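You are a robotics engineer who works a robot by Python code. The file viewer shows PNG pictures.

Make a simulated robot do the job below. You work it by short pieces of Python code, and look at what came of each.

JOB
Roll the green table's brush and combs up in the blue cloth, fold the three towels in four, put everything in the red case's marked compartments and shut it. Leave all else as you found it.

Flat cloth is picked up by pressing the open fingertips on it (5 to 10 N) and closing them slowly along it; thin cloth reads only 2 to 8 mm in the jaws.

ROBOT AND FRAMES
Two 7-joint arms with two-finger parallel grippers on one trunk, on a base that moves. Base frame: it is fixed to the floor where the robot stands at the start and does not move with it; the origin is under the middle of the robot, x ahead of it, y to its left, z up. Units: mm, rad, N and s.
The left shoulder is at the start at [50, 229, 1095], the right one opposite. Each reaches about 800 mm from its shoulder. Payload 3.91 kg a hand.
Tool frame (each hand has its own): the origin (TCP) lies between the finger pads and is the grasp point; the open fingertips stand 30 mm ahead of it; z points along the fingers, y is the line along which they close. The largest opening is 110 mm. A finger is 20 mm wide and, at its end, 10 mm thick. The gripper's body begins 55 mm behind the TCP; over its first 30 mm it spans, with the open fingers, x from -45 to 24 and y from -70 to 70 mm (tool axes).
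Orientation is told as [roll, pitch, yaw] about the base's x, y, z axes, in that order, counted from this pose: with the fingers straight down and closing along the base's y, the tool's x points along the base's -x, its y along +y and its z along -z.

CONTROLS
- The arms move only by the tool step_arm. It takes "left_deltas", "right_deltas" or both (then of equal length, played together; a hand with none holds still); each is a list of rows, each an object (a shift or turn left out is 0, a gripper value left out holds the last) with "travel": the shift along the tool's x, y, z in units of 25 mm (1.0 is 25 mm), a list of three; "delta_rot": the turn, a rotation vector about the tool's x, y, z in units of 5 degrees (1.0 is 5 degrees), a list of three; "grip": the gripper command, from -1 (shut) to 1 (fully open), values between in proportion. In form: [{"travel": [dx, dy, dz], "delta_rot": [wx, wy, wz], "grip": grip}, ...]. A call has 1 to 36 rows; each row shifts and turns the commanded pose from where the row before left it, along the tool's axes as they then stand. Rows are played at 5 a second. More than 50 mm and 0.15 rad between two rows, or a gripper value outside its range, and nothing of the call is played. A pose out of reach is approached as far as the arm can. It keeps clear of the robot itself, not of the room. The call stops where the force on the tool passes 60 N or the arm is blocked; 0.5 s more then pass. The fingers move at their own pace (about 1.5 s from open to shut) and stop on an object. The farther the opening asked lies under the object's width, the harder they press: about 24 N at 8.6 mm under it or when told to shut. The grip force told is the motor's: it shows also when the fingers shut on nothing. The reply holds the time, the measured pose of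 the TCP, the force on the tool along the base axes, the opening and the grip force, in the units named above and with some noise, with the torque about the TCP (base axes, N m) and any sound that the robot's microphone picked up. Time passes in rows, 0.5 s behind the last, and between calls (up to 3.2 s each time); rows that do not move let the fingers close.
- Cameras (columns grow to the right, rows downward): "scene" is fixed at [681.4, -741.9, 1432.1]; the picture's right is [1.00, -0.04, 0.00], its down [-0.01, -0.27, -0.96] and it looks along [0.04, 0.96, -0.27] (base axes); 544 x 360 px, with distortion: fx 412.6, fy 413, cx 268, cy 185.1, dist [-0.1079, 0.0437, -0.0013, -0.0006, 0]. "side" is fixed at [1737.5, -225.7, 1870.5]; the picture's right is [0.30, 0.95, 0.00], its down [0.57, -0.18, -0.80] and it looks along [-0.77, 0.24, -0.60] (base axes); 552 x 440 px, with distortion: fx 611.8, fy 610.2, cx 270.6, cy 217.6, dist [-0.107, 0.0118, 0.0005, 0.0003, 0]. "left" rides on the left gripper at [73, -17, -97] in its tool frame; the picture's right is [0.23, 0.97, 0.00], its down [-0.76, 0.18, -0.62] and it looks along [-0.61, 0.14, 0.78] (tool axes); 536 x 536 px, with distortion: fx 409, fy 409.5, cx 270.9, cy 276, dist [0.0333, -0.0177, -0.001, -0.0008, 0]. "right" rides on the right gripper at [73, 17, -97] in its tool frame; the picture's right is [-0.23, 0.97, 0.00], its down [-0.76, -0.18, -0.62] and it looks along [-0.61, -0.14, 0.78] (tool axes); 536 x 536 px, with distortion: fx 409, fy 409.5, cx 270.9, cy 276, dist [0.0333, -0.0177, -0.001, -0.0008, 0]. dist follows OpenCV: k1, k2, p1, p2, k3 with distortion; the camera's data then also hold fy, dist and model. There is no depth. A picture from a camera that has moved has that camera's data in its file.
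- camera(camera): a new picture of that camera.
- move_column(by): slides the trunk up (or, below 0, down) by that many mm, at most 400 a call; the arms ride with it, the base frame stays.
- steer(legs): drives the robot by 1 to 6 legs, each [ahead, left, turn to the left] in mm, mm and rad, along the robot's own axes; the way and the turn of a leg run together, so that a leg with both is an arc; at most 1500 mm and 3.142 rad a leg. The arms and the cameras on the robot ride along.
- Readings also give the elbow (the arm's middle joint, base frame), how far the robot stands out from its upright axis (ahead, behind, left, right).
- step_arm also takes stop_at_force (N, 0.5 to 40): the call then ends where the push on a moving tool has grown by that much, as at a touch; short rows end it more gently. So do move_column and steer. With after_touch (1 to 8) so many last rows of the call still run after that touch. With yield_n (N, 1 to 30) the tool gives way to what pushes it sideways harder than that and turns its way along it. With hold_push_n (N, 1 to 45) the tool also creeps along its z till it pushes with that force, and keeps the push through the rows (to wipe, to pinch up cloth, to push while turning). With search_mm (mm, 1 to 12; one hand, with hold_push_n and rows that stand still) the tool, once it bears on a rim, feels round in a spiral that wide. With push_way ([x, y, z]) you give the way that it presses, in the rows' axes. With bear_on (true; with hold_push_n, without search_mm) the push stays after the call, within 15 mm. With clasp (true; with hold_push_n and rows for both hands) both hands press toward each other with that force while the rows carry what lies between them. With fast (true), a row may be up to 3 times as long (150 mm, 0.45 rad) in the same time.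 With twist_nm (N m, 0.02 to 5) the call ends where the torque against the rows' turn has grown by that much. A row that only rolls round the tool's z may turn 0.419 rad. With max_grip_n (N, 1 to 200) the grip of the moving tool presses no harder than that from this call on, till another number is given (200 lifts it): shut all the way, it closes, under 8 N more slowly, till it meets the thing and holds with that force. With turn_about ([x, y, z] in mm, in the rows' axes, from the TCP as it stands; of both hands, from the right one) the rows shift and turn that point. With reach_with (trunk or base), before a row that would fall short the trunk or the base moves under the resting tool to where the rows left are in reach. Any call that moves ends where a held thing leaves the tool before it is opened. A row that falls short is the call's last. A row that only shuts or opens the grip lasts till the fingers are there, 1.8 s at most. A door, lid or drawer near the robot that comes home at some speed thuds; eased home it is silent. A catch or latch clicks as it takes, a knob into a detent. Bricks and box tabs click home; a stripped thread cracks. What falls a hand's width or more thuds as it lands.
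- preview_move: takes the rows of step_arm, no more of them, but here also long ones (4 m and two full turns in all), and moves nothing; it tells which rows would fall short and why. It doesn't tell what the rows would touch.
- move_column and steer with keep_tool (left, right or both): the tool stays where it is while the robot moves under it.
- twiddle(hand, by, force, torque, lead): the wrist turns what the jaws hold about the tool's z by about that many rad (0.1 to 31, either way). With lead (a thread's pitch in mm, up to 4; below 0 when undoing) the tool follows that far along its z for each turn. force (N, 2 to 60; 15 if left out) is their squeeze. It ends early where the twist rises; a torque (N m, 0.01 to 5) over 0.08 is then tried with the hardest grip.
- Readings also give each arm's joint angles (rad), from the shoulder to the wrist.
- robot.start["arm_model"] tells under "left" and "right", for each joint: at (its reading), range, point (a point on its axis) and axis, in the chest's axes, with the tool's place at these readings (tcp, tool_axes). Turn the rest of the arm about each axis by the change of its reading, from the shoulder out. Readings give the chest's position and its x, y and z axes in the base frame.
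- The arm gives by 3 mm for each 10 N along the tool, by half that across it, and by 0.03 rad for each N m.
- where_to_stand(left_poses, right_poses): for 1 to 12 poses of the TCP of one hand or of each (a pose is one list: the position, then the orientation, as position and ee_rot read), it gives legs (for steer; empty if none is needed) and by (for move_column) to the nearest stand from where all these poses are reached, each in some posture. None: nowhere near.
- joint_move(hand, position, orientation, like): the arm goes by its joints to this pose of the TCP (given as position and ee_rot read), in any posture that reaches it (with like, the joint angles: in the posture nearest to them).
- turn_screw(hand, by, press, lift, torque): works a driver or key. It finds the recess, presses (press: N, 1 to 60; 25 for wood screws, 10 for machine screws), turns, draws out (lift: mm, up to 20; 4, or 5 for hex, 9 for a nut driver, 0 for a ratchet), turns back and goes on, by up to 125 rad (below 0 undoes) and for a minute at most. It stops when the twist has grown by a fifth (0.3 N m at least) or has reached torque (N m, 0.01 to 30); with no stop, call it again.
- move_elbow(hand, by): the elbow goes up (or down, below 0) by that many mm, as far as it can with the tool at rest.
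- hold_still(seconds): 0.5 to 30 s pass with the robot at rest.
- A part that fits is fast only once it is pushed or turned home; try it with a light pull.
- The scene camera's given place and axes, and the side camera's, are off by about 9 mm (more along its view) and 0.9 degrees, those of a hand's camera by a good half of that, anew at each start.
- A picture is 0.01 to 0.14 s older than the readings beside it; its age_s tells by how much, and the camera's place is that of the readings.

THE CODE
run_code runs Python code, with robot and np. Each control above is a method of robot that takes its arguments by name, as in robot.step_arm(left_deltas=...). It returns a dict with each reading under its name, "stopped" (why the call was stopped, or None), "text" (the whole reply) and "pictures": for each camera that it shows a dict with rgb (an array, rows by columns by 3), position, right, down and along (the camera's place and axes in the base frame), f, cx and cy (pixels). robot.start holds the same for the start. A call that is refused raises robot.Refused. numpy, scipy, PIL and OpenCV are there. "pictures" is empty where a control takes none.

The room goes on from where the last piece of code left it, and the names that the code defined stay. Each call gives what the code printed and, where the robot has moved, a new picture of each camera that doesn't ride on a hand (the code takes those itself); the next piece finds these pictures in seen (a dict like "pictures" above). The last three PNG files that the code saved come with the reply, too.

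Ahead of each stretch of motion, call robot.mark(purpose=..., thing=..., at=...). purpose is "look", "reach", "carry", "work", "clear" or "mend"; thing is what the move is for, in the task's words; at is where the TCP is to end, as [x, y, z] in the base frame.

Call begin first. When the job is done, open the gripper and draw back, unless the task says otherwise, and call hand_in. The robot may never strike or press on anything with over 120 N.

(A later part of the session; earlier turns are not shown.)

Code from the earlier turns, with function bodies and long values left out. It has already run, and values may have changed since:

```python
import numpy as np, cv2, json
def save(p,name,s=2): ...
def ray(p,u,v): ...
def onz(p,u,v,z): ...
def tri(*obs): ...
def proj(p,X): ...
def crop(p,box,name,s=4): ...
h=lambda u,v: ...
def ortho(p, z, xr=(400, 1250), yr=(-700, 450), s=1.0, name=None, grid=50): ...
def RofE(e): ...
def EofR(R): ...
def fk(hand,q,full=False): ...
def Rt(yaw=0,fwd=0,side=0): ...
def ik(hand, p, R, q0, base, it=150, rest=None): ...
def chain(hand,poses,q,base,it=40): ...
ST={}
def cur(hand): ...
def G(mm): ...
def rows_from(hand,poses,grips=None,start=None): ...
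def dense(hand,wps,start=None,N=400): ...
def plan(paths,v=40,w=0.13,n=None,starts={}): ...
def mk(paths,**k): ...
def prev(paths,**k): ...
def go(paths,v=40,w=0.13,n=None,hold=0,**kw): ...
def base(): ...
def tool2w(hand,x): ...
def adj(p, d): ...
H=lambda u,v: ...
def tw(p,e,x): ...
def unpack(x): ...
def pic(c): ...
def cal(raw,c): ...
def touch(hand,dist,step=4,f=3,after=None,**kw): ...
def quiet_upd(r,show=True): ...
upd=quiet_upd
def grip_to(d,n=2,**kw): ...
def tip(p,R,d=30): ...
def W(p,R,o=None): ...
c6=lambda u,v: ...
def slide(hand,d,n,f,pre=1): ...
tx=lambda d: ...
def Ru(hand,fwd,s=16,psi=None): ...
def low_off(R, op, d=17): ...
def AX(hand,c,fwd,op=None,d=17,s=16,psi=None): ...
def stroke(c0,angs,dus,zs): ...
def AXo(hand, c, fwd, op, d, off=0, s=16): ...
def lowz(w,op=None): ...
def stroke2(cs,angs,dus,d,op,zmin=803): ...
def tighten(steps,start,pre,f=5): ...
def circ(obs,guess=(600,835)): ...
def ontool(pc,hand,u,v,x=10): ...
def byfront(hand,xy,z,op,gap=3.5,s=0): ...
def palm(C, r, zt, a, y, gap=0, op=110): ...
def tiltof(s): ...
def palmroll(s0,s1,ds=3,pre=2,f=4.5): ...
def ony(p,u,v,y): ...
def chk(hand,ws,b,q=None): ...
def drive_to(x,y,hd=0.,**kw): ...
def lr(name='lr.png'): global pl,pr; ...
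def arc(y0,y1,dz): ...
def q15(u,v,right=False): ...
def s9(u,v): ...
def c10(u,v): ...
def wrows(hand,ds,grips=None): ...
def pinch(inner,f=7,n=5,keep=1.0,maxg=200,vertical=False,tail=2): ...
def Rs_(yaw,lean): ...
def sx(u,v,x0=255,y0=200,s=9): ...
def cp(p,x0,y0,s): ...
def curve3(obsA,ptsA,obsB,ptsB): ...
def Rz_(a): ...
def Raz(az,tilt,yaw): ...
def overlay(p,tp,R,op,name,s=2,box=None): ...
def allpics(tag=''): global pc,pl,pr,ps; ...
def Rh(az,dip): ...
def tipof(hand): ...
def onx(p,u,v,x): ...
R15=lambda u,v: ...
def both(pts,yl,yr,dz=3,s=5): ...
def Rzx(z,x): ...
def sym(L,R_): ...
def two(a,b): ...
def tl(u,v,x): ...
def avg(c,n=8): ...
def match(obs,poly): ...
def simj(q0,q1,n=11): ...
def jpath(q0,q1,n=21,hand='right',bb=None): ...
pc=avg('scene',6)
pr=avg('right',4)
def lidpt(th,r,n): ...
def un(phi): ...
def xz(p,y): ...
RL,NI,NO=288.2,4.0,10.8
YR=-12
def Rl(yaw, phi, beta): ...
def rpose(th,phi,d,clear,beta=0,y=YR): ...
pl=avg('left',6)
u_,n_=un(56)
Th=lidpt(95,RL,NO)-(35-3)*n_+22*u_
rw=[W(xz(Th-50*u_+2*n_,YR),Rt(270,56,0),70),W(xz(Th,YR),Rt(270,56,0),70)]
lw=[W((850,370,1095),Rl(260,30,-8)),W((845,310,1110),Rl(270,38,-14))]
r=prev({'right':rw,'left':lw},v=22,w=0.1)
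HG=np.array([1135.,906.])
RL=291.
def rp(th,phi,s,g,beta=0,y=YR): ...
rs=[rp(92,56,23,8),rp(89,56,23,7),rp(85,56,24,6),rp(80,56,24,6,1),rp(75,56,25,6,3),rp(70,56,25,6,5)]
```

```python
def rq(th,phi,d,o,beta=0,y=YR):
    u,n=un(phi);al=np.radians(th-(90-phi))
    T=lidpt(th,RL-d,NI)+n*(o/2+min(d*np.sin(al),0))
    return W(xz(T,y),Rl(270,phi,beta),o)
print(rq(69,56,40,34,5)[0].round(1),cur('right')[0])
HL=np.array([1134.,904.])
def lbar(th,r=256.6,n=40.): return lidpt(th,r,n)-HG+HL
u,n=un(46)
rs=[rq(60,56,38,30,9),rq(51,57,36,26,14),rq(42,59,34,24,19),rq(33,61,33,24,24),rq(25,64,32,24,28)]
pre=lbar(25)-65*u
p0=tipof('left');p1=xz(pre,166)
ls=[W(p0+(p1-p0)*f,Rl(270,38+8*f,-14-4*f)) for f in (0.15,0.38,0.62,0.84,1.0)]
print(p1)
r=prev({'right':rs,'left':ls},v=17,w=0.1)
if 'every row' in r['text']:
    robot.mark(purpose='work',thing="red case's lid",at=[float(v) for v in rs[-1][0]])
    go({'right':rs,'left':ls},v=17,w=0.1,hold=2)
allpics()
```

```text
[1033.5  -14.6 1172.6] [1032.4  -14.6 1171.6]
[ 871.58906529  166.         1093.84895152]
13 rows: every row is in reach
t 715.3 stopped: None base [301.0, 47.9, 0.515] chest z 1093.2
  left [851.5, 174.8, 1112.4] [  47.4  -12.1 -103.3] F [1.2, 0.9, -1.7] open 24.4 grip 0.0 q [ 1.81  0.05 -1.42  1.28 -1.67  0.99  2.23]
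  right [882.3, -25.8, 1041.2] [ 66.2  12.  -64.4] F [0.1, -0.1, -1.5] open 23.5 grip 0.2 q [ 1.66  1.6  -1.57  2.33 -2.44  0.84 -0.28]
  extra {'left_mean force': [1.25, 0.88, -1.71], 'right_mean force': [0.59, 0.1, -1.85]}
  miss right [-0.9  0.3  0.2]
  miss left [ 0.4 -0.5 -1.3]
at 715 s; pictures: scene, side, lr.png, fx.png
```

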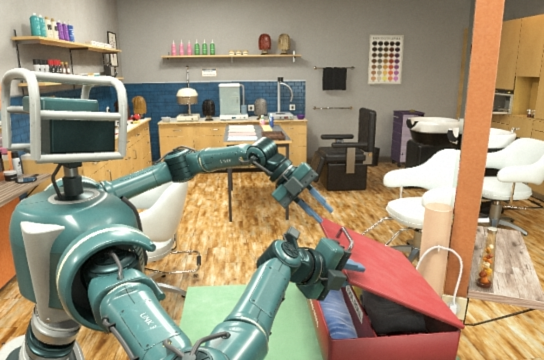

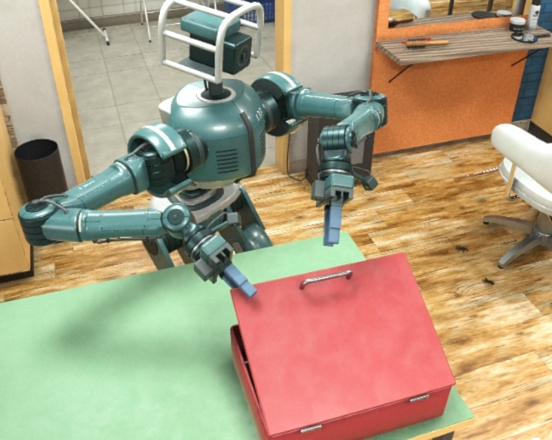

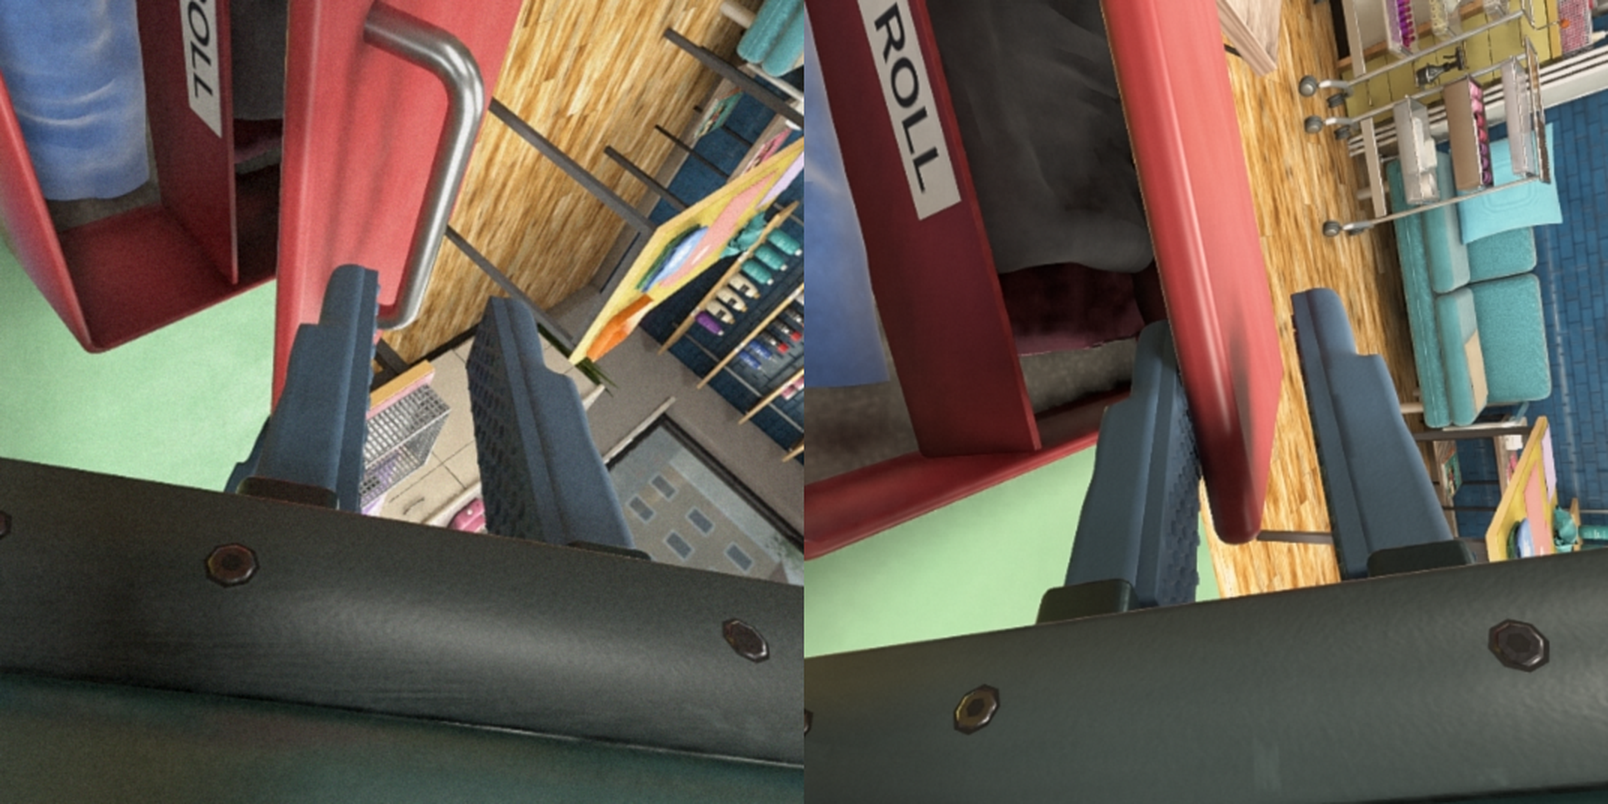

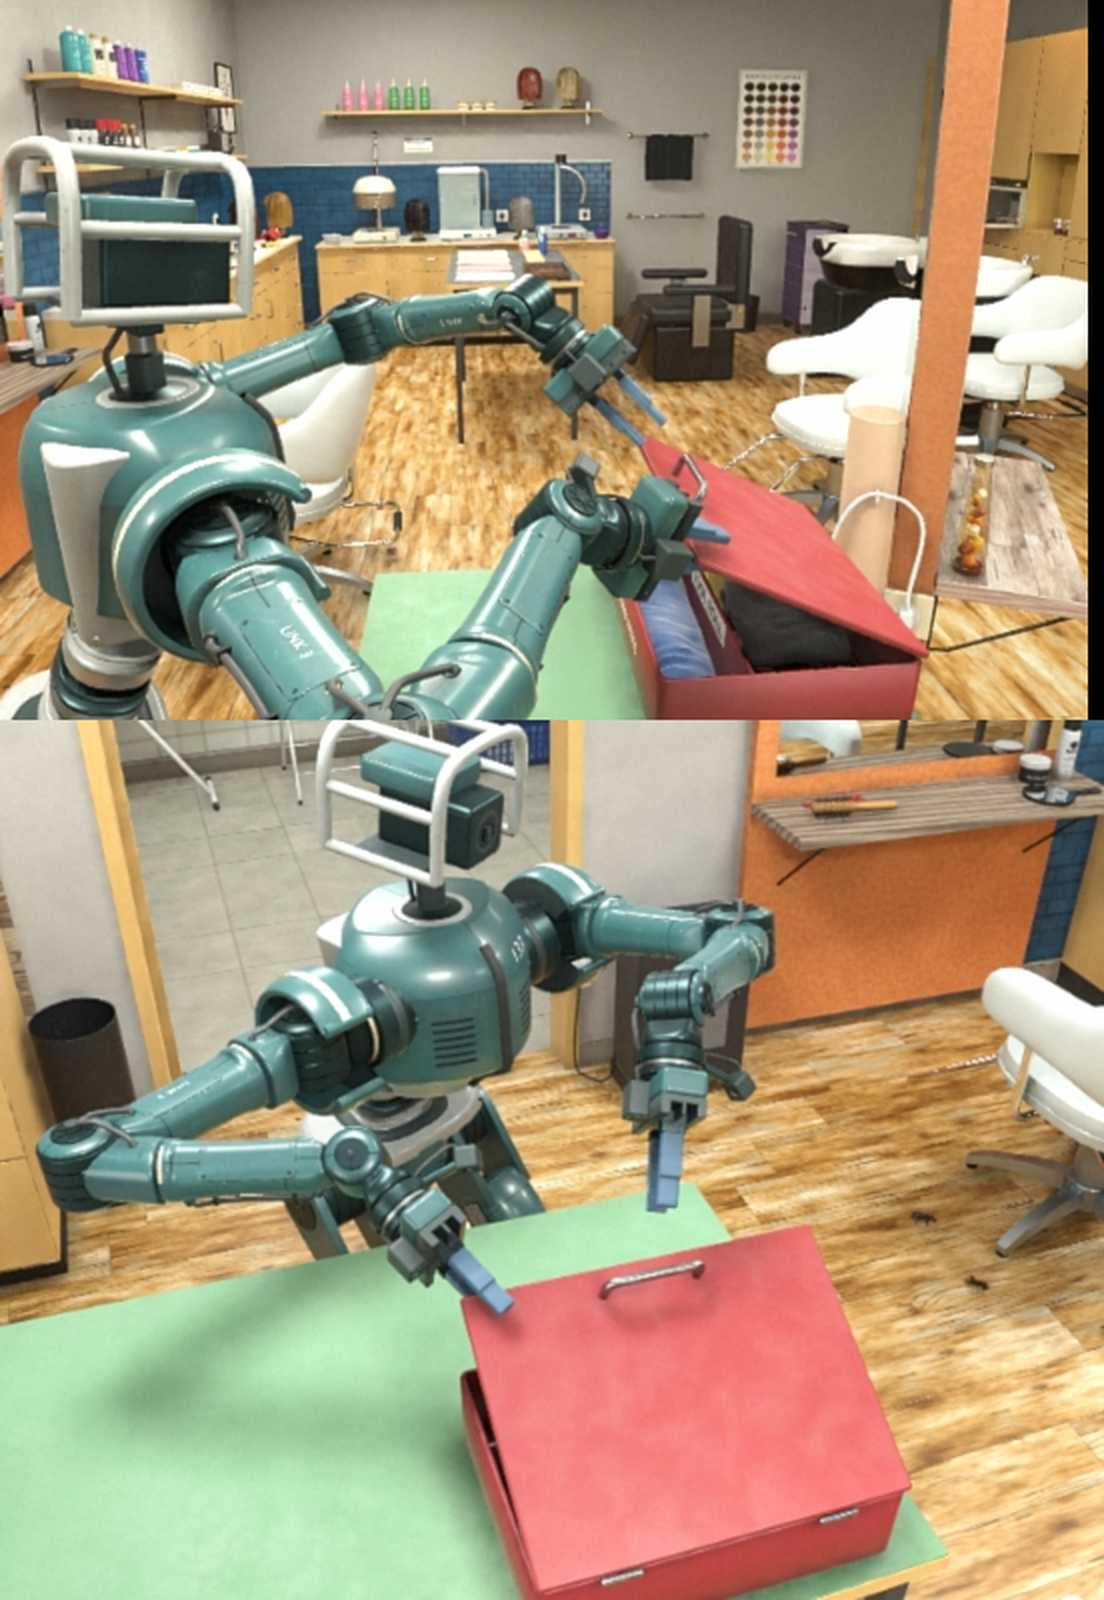

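```python
ps=avg('side',5);pc=avg('scene',5)
crop(ps,(280,235,380,315),'a.png',12)
crop(pc,(305,195,375,265),'b.png',12)
L15=lambda u,v:(pl,*q15(u,v))
for uv in ((464,115),(447,180),(420,265)):
    o,d=ray(*L15(*uv));print(o.round(1),d.round(3),[onx(*L15(*uv),x).round(1) for x in (912,918,924)])
print('post base',[onx(*L15(372,24),x).round(1) for x in (900,906,912)])
print(lbar(25))
```

```text
[ 786.8  268.7 1147.9] [ 0.709 -0.483 -0.514] [array([ 912. ,  183.4, 1057.1]), array([ 918. ,  179.3, 1052.8]), array([ 924. ,  175.2, 1048.4])]
[ 786.8  268.7 1147.9] [ 0.673 -0.56  -0.483] [array([ 912. ,  164.6, 1058.1]), array([ 918. ,  159.6, 1053.8]), array([ 924. ,  154.6, 1049.5])]
[ 786.8  268.7 1147.9] [ 0.608 -0.663 -0.437] [array([ 912. ,  132. , 1057.8]), array([ 918. ,  125.5, 1053.5]), array([ 924. ,  118.9, 1049.2])]
post base [array([ 900. ,  194.3, 1031.4]), array([ 906. ,  190.4, 1025.2]), array([ 912. ,  186.4, 1019.1])]
[ 918.34615232 1048.69615744]
at 715 s; pictures: a.png, b.png
```

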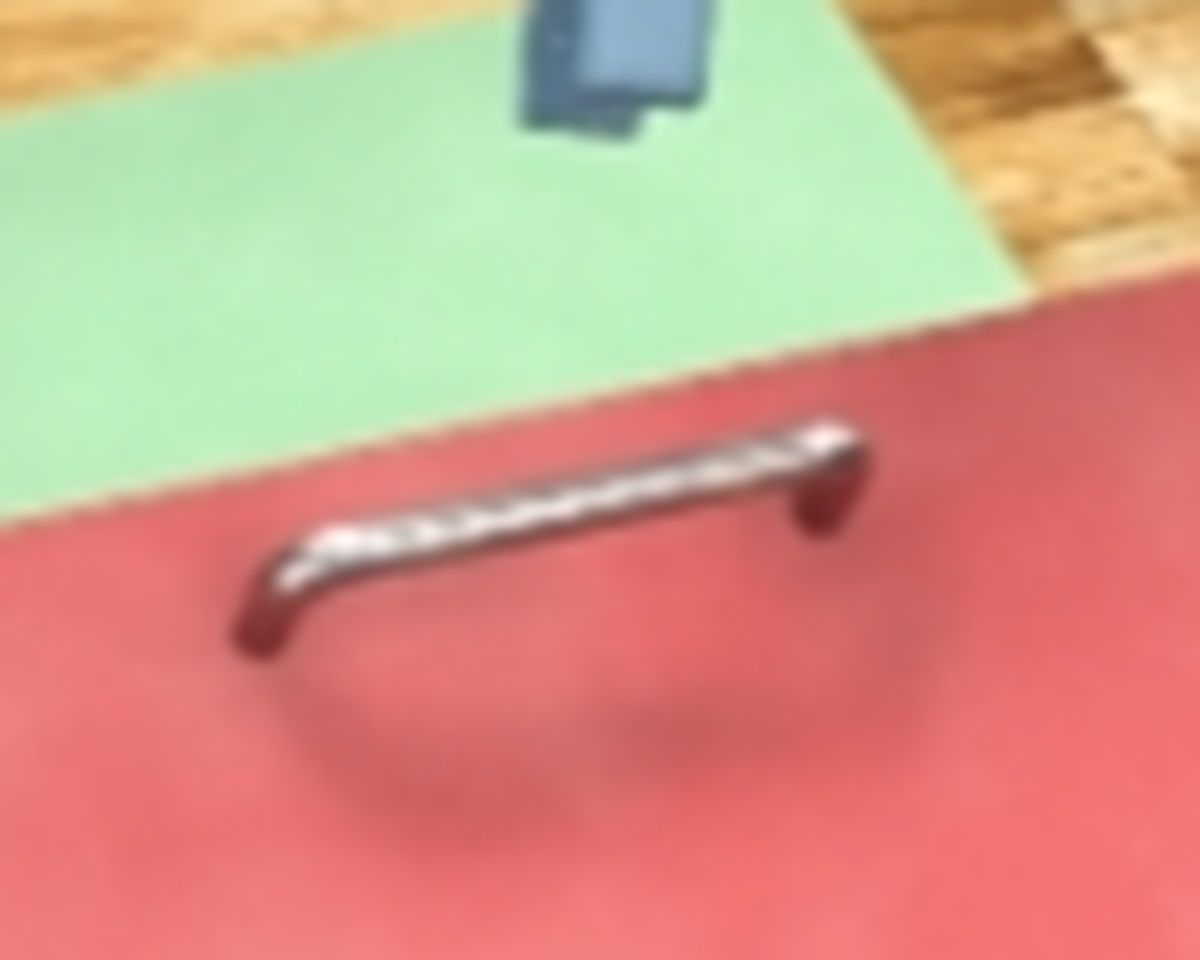

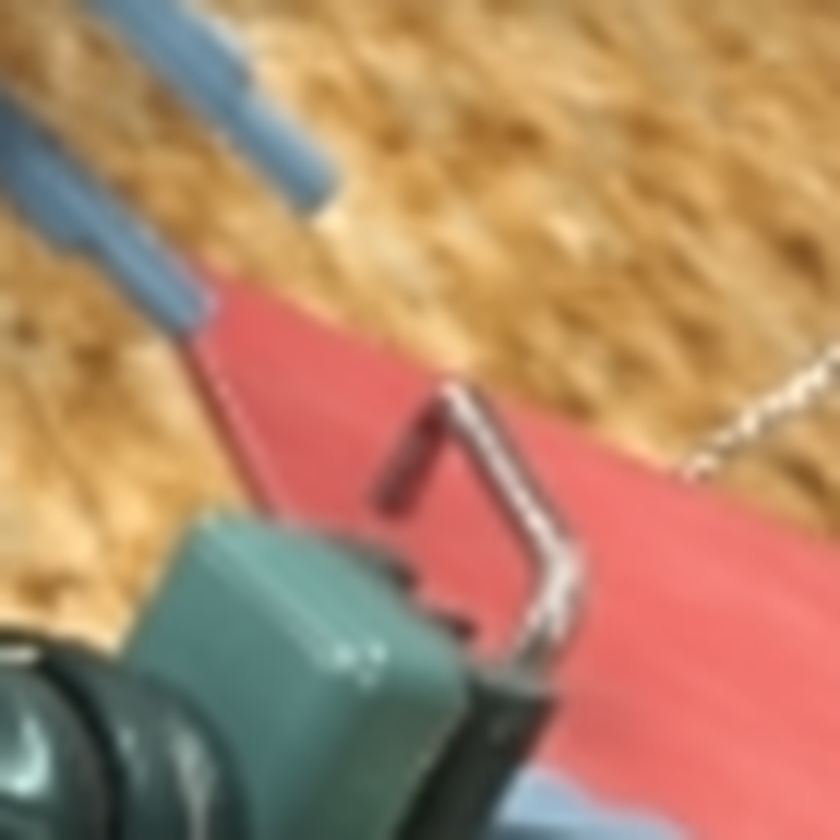

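```python
A12=cp(ps,280,235,12);B12=cp(pc,305,195,12)
print('post base left',tri(A12(820,510),B12(392,497),L15(372,24)))
print('bend left',tri(A12(835,443),B12(455,398),L15(456,66)))
print('bend right',tri(A12(305,558),B12(567,570),L15(403,315)))
print('bar side',[onx(*A12(570,503),x).round(1) for x in (912,918,924)])
print('tips',tri(A12(640,98),B12(322,197)),tri(A12(580,128),B12(200,322)),tipof('left'))
```

```text
post base left (array([ 905.7,  190.2, 1026.4]), [1.1, 1.2, 0.8])
bend left (array([ 916. ,  188.1, 1049.1]), [2.3, 2.0, 2.4])
bend right (array([ 918.4,   94.3, 1052. ]), [2.8, 1.1, 2.9])
bar side [array([ 912. ,  140.3, 1046.4]), array([ 918. ,  137.6, 1052.4]), array([ 924. ,  135. , 1058.3])]
tips (array([ 881.9,  161.2, 1104.7]), [0.3, 0.3]) (array([ 858.1,  161.3, 1079.1]), [0.0, 0.0]) [ 872.00559607  165.57951007 1092.53789802]
at 715 s; pictures: none, as the robot has not moved
```

```python
BAR=np.array([919.5,1053.]);u,n=un(48)
ls=[W(xz(BAR-22*u+2*n,157),Rl(270,48,-18),21),W(xz(BAR+15*u+1.5*n,142),Rl(270,48,-18),21)]
r=prev({'left':ls},v=16,w=0.1)
if 'every row' in r['text']:
    robot.mark(purpose='reach',thing="red case's lid handle",at=[float(v) for v in ls[-1][0]])
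    go({'left':ls},v=16,w=0.1)
    if abs(ST['left_wrist_force'][2]+1.7)<2.5:
        upd(robot.step_arm(left_deltas=[{'grip':-1}],max_grip_n=14))
allpics()
```

```text
7 rows: every row is in reach
t 717.2 stopped: None base [301.0, 47.9, 0.515] chest z 1093.2
  left [909.9, 152.0, 1063.7] [  49.2  -12.3 -103.7] F [1.4, 0.9, -1.8] open 21.3 grip 0.0 q [ 1.71 -0.14 -1.45  0.98 -1.7   0.87  2.1 ]
  right [882.3, -25.8, 1041.0] [ 66.1  12.  -64.4] F [-0.2, -0.4, -2.2] open 23.5 grip 0.6 q [ 1.66  1.6  -1.57  2.33 -2.44  0.84 -0.28]
  miss left [-0.5  0.7  0.5]
t 718.2 stopped: None base [301.0, 47.9, 0.515] chest z 1093.2
  left [909.4, 151.7, 1063.3] [  49.4  -11.8 -103.7] F [0.0, 1.5, -2.0] open 9.8 grip 14.4 q [ 1.71 -0.14 -1.46  0.99 -1.71  0.86  2.11]
  right [882.6, -25.8, 1041.3] [ 66.1  12.  -64.4] F [0.9, -0.2, -0.7] open 23.2 grip 0.2 q [ 1.66  1.6  -1.57  2.33 -2.44  0.84 -0.28]
  extra {'left_mean force': [0.07, 1.15, -2.24], 'right_mean force': [0.5, -0.25, -0.97]}
at 718 s; pictures: scene, side, lr.png, fx.png
```

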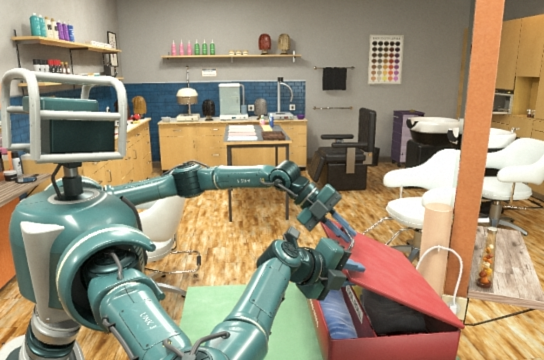

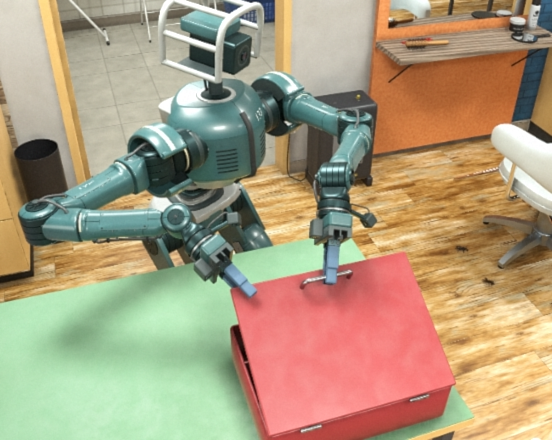

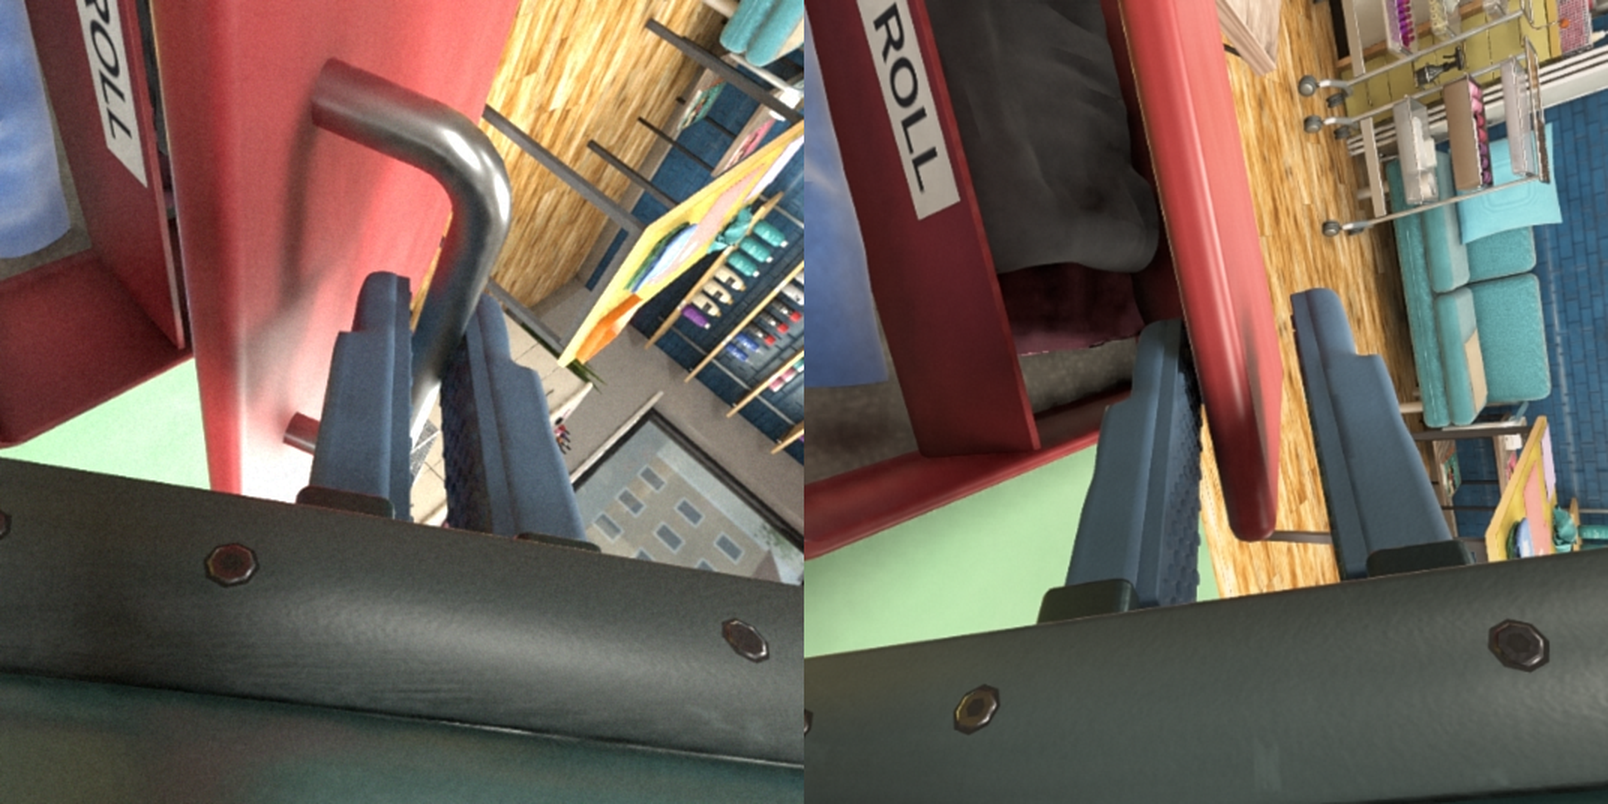

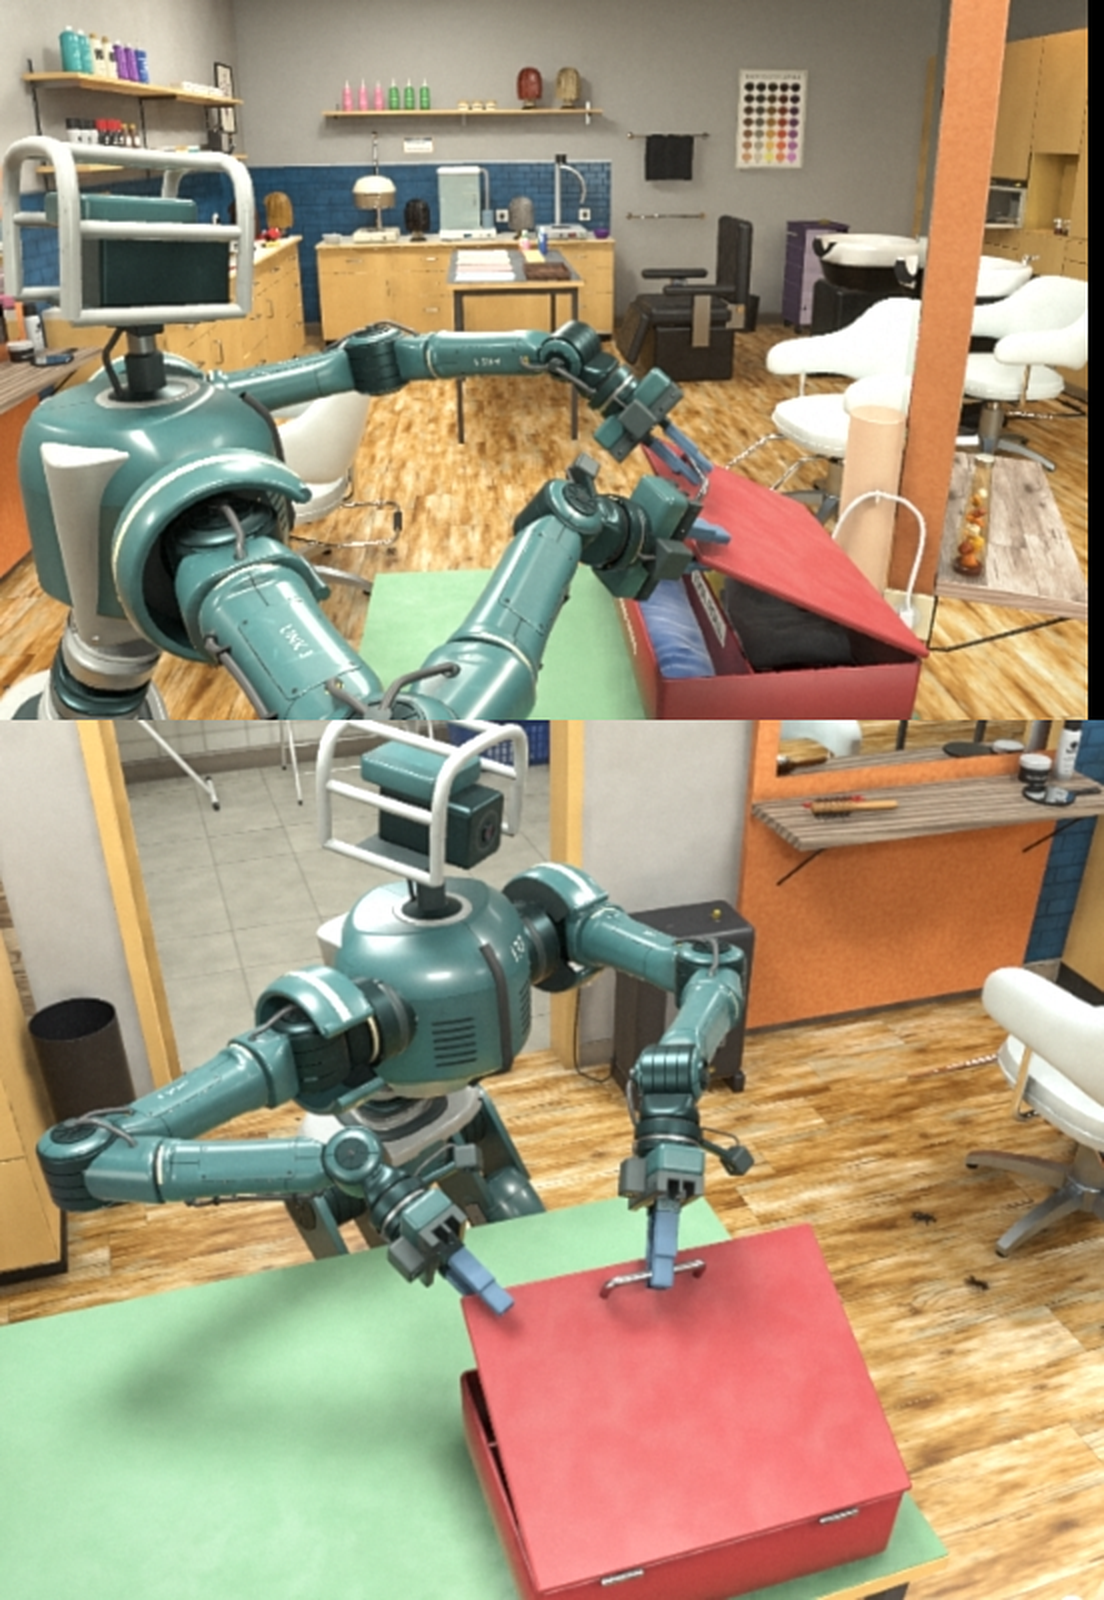

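```python
u,n=un(48);HL=np.array([1135.,904.])
tp=tipof('left');bar=np.array([tp[0],tp[2]])-15*u;d=bar-HL;rad=np.linalg.norm(d);a0=np.degrees(np.arctan2(d[1],-d[0]));print(bar,rad,a0)
def lp(a,phi,beta=-18):
    u,n=un(phi);B=HL+rad*np.array([-np.cos(np.radians(a)),np.sin(np.radians(a))])
    return W(xz(B+15*u,tp[1]),Rl(270,phi,beta))
t0=tipof('right')
rs=[W(t0+[-14,-45,3],Rl(270,64,28),26),W(t0+[-36,-135,12],Rl(270,60,28),45)]
ls=[lp(30,48),lp(24,49),lp(18,50),lp(12,51)]
r1=prev({'right':rs},v=28);r2=prev({'left':ls+[lp(7,52)]},v=14)
if 'every row' in r1['text'] and 'every row' in r2['text']:
    robot.mark(purpose='clear',thing="red case's lid",at=[float(v) for v in rs[-1][0]])
    go({'right':rs},v=28)
    robot.mark(purpose='work',thing="red case's lid",at=[float(v) for v in lp(8.4,52)[0]])
    go({'left':ls},v=14,hold=2)
allpics()
crop(pc,(295,240,485,360),'b.png',7)
```

```text
[ 919.43238423 1054.22221848] 262.74723955189387 34.8714144960295
7 rows: every row is in reach
11 rows: every row is in reach
t 720.0 stopped: None base [301.0, 47.9, 0.515] chest z 1093.6
  left [909.4, 151.7, 1063.2] [  49.4  -11.8 -103.7] F [0.2, 1.6, -2.0] open 9.8 grip 13.6 q [ 1.71 -0.14 -1.46  0.99 -1.71  0.86  2.1 ]
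  right [846.7, -161.3, 1054.8] [ 63.7  13.8 -65.3] F [0.6, -0.4, -0.5] open 45.1 grip 0.1 q [ 1.66  2.11 -1.46  2.34 -1.78  0.65 -0.97]
  miss right [-0.6 -0.5  0.1]
t 722.2 stopped: None base [301.0, 47.9, 0.515] chest z 1092.0
  left [867.1, 151.1, 966.9] [  52.2  -11.1 -104.1] F [-1.6, 0.7, -1.8] open 9.8 grip 13.7 q [ 1.59  0.02 -1.63  1.35 -2.06  0.7   2.48]
  right [846.6, -160.8, 1054.9] [ 63.7  13.7 -65.2] F [0.7, -0.4, -0.6] open 45.1 grip 0.0 q [ 1.66  2.1  -1.45  2.33 -1.78  0.65 -0.96]
  extra {'left_mean force': [-1.47, 0.76, -1.85], 'right_mean force': [0.61, -0.33, -0.69]}
  miss left [-0.4 -0.6 -0.2]
at 722 s; pictures: scene, side, lr.png, fx.png, b.png
```

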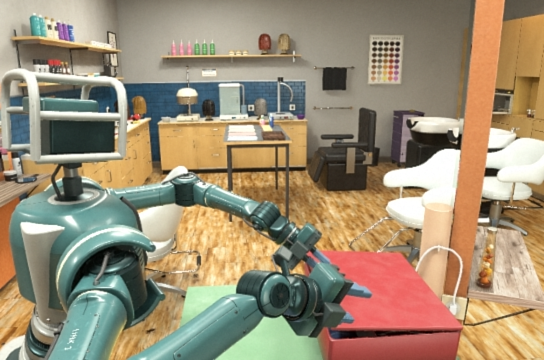

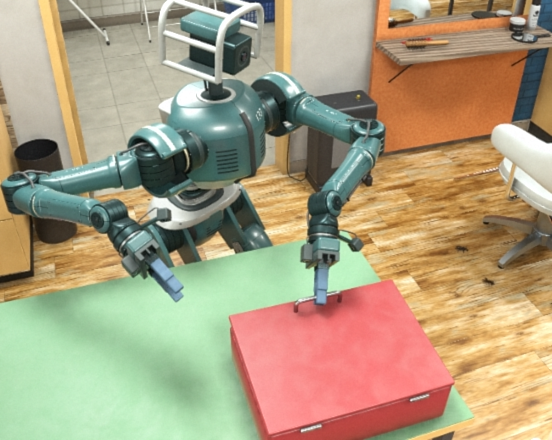

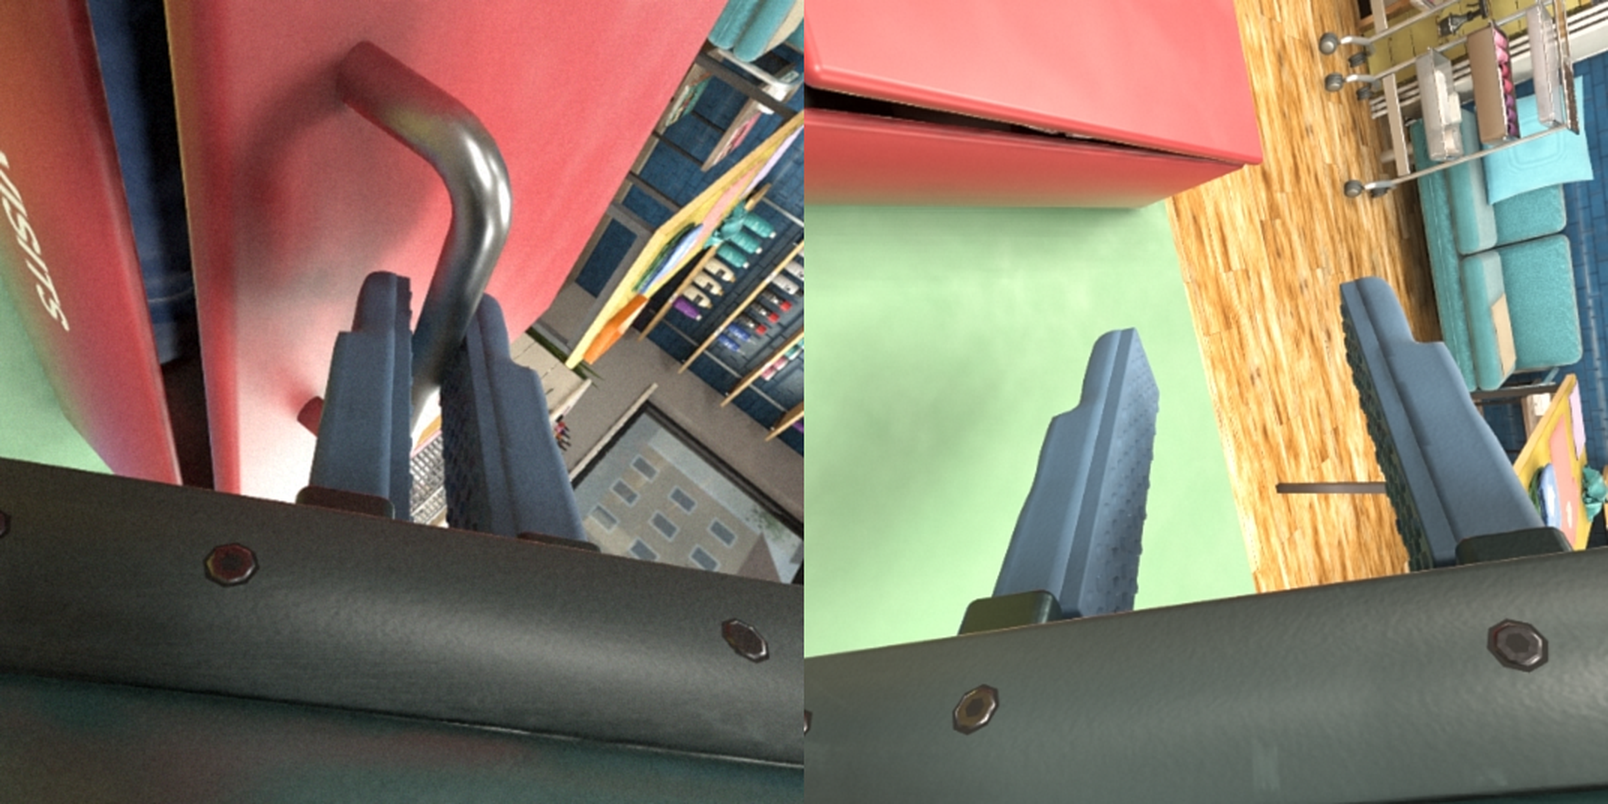

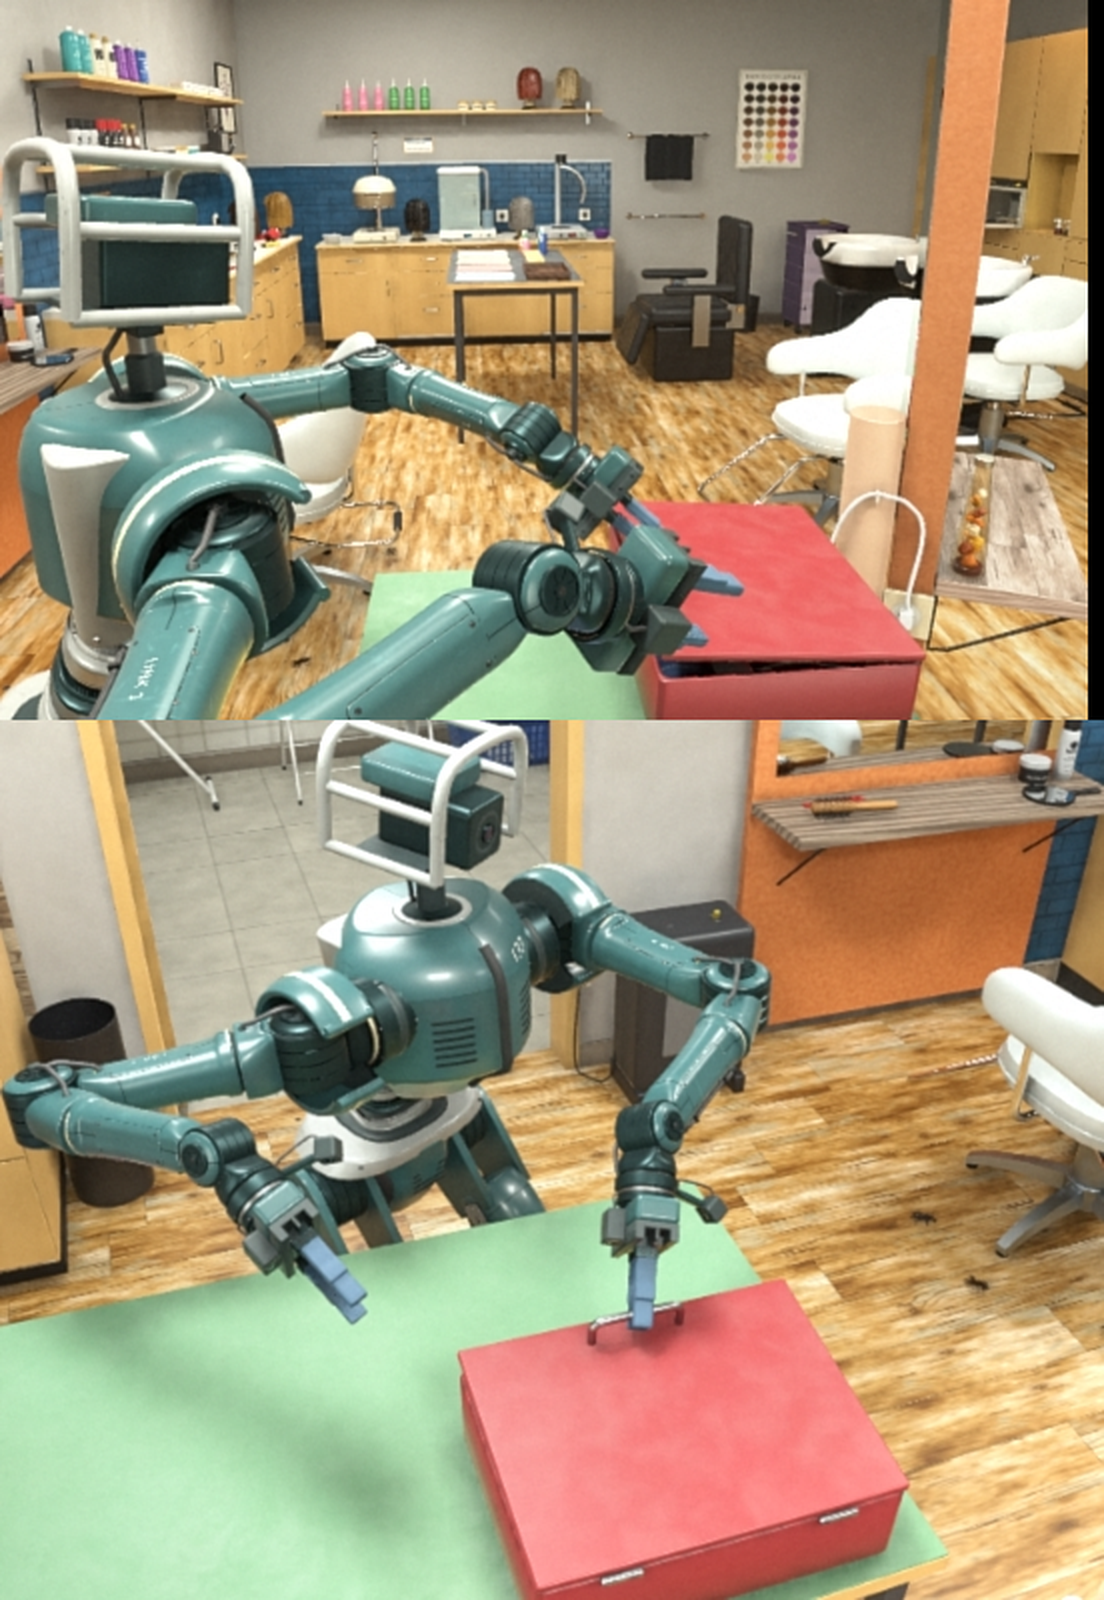

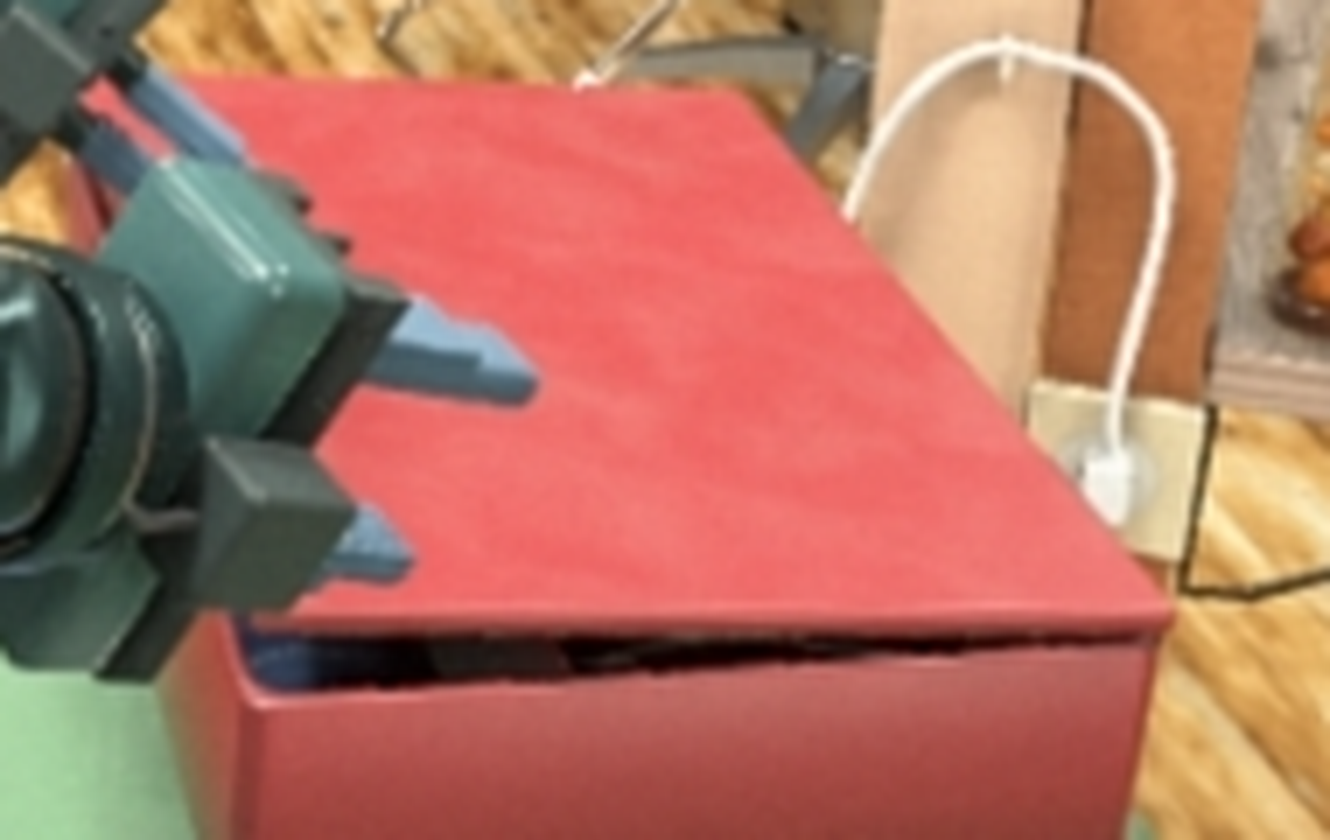

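```python
ds=[[-1.0,0,-3],[-0.9,0,-3],[-0.7,0,-3],[-0.5,0,-3],[-0.4,0,-2.5]]+[[-0.25,0,-1.6]]*8
r=robot.step_arm(left_deltas=wrows('left',ds),stop_at_force=7);upd(r);print(r['text'][-600:] if 'sound' in r['text'].lower() or 'click' in r['text'].lower() else 'no sound');print(tipof('left'))
allpics()
crop(pc,(295,240,485,360),'b.png',7)
```

```text
t 724.2 stopped: stopped in row 8 (left hand): the force on the tool changed by as much as was asked; the commanded pose now lies on the row's line, as far along as the tool got base [301.0, 47.9, 0.515] chest z 1091.9
  left [865.1, 151.3, 956.9] [  52.9  -10.9 -104.3] F [2.7, 0.3, 0.9] open 9.8 grip 13.3 q [ 1.56  0.03 -1.63  1.37 -2.12  0.69  2.51]
  right [846.6, -161.0, 1054.7] [ 63.7  13.7 -65.2] F [0.7, -0.2, -0.6] open 45.1 grip 0.0 q [ 1.66  2.1  -1.45  2.33 -1.78  0.65 -0.96]
no sound
[887.43104411 142.06432702 939.122857  ]
at 724 s; pictures: scene, side, lr.png, fx.png, b.png
```

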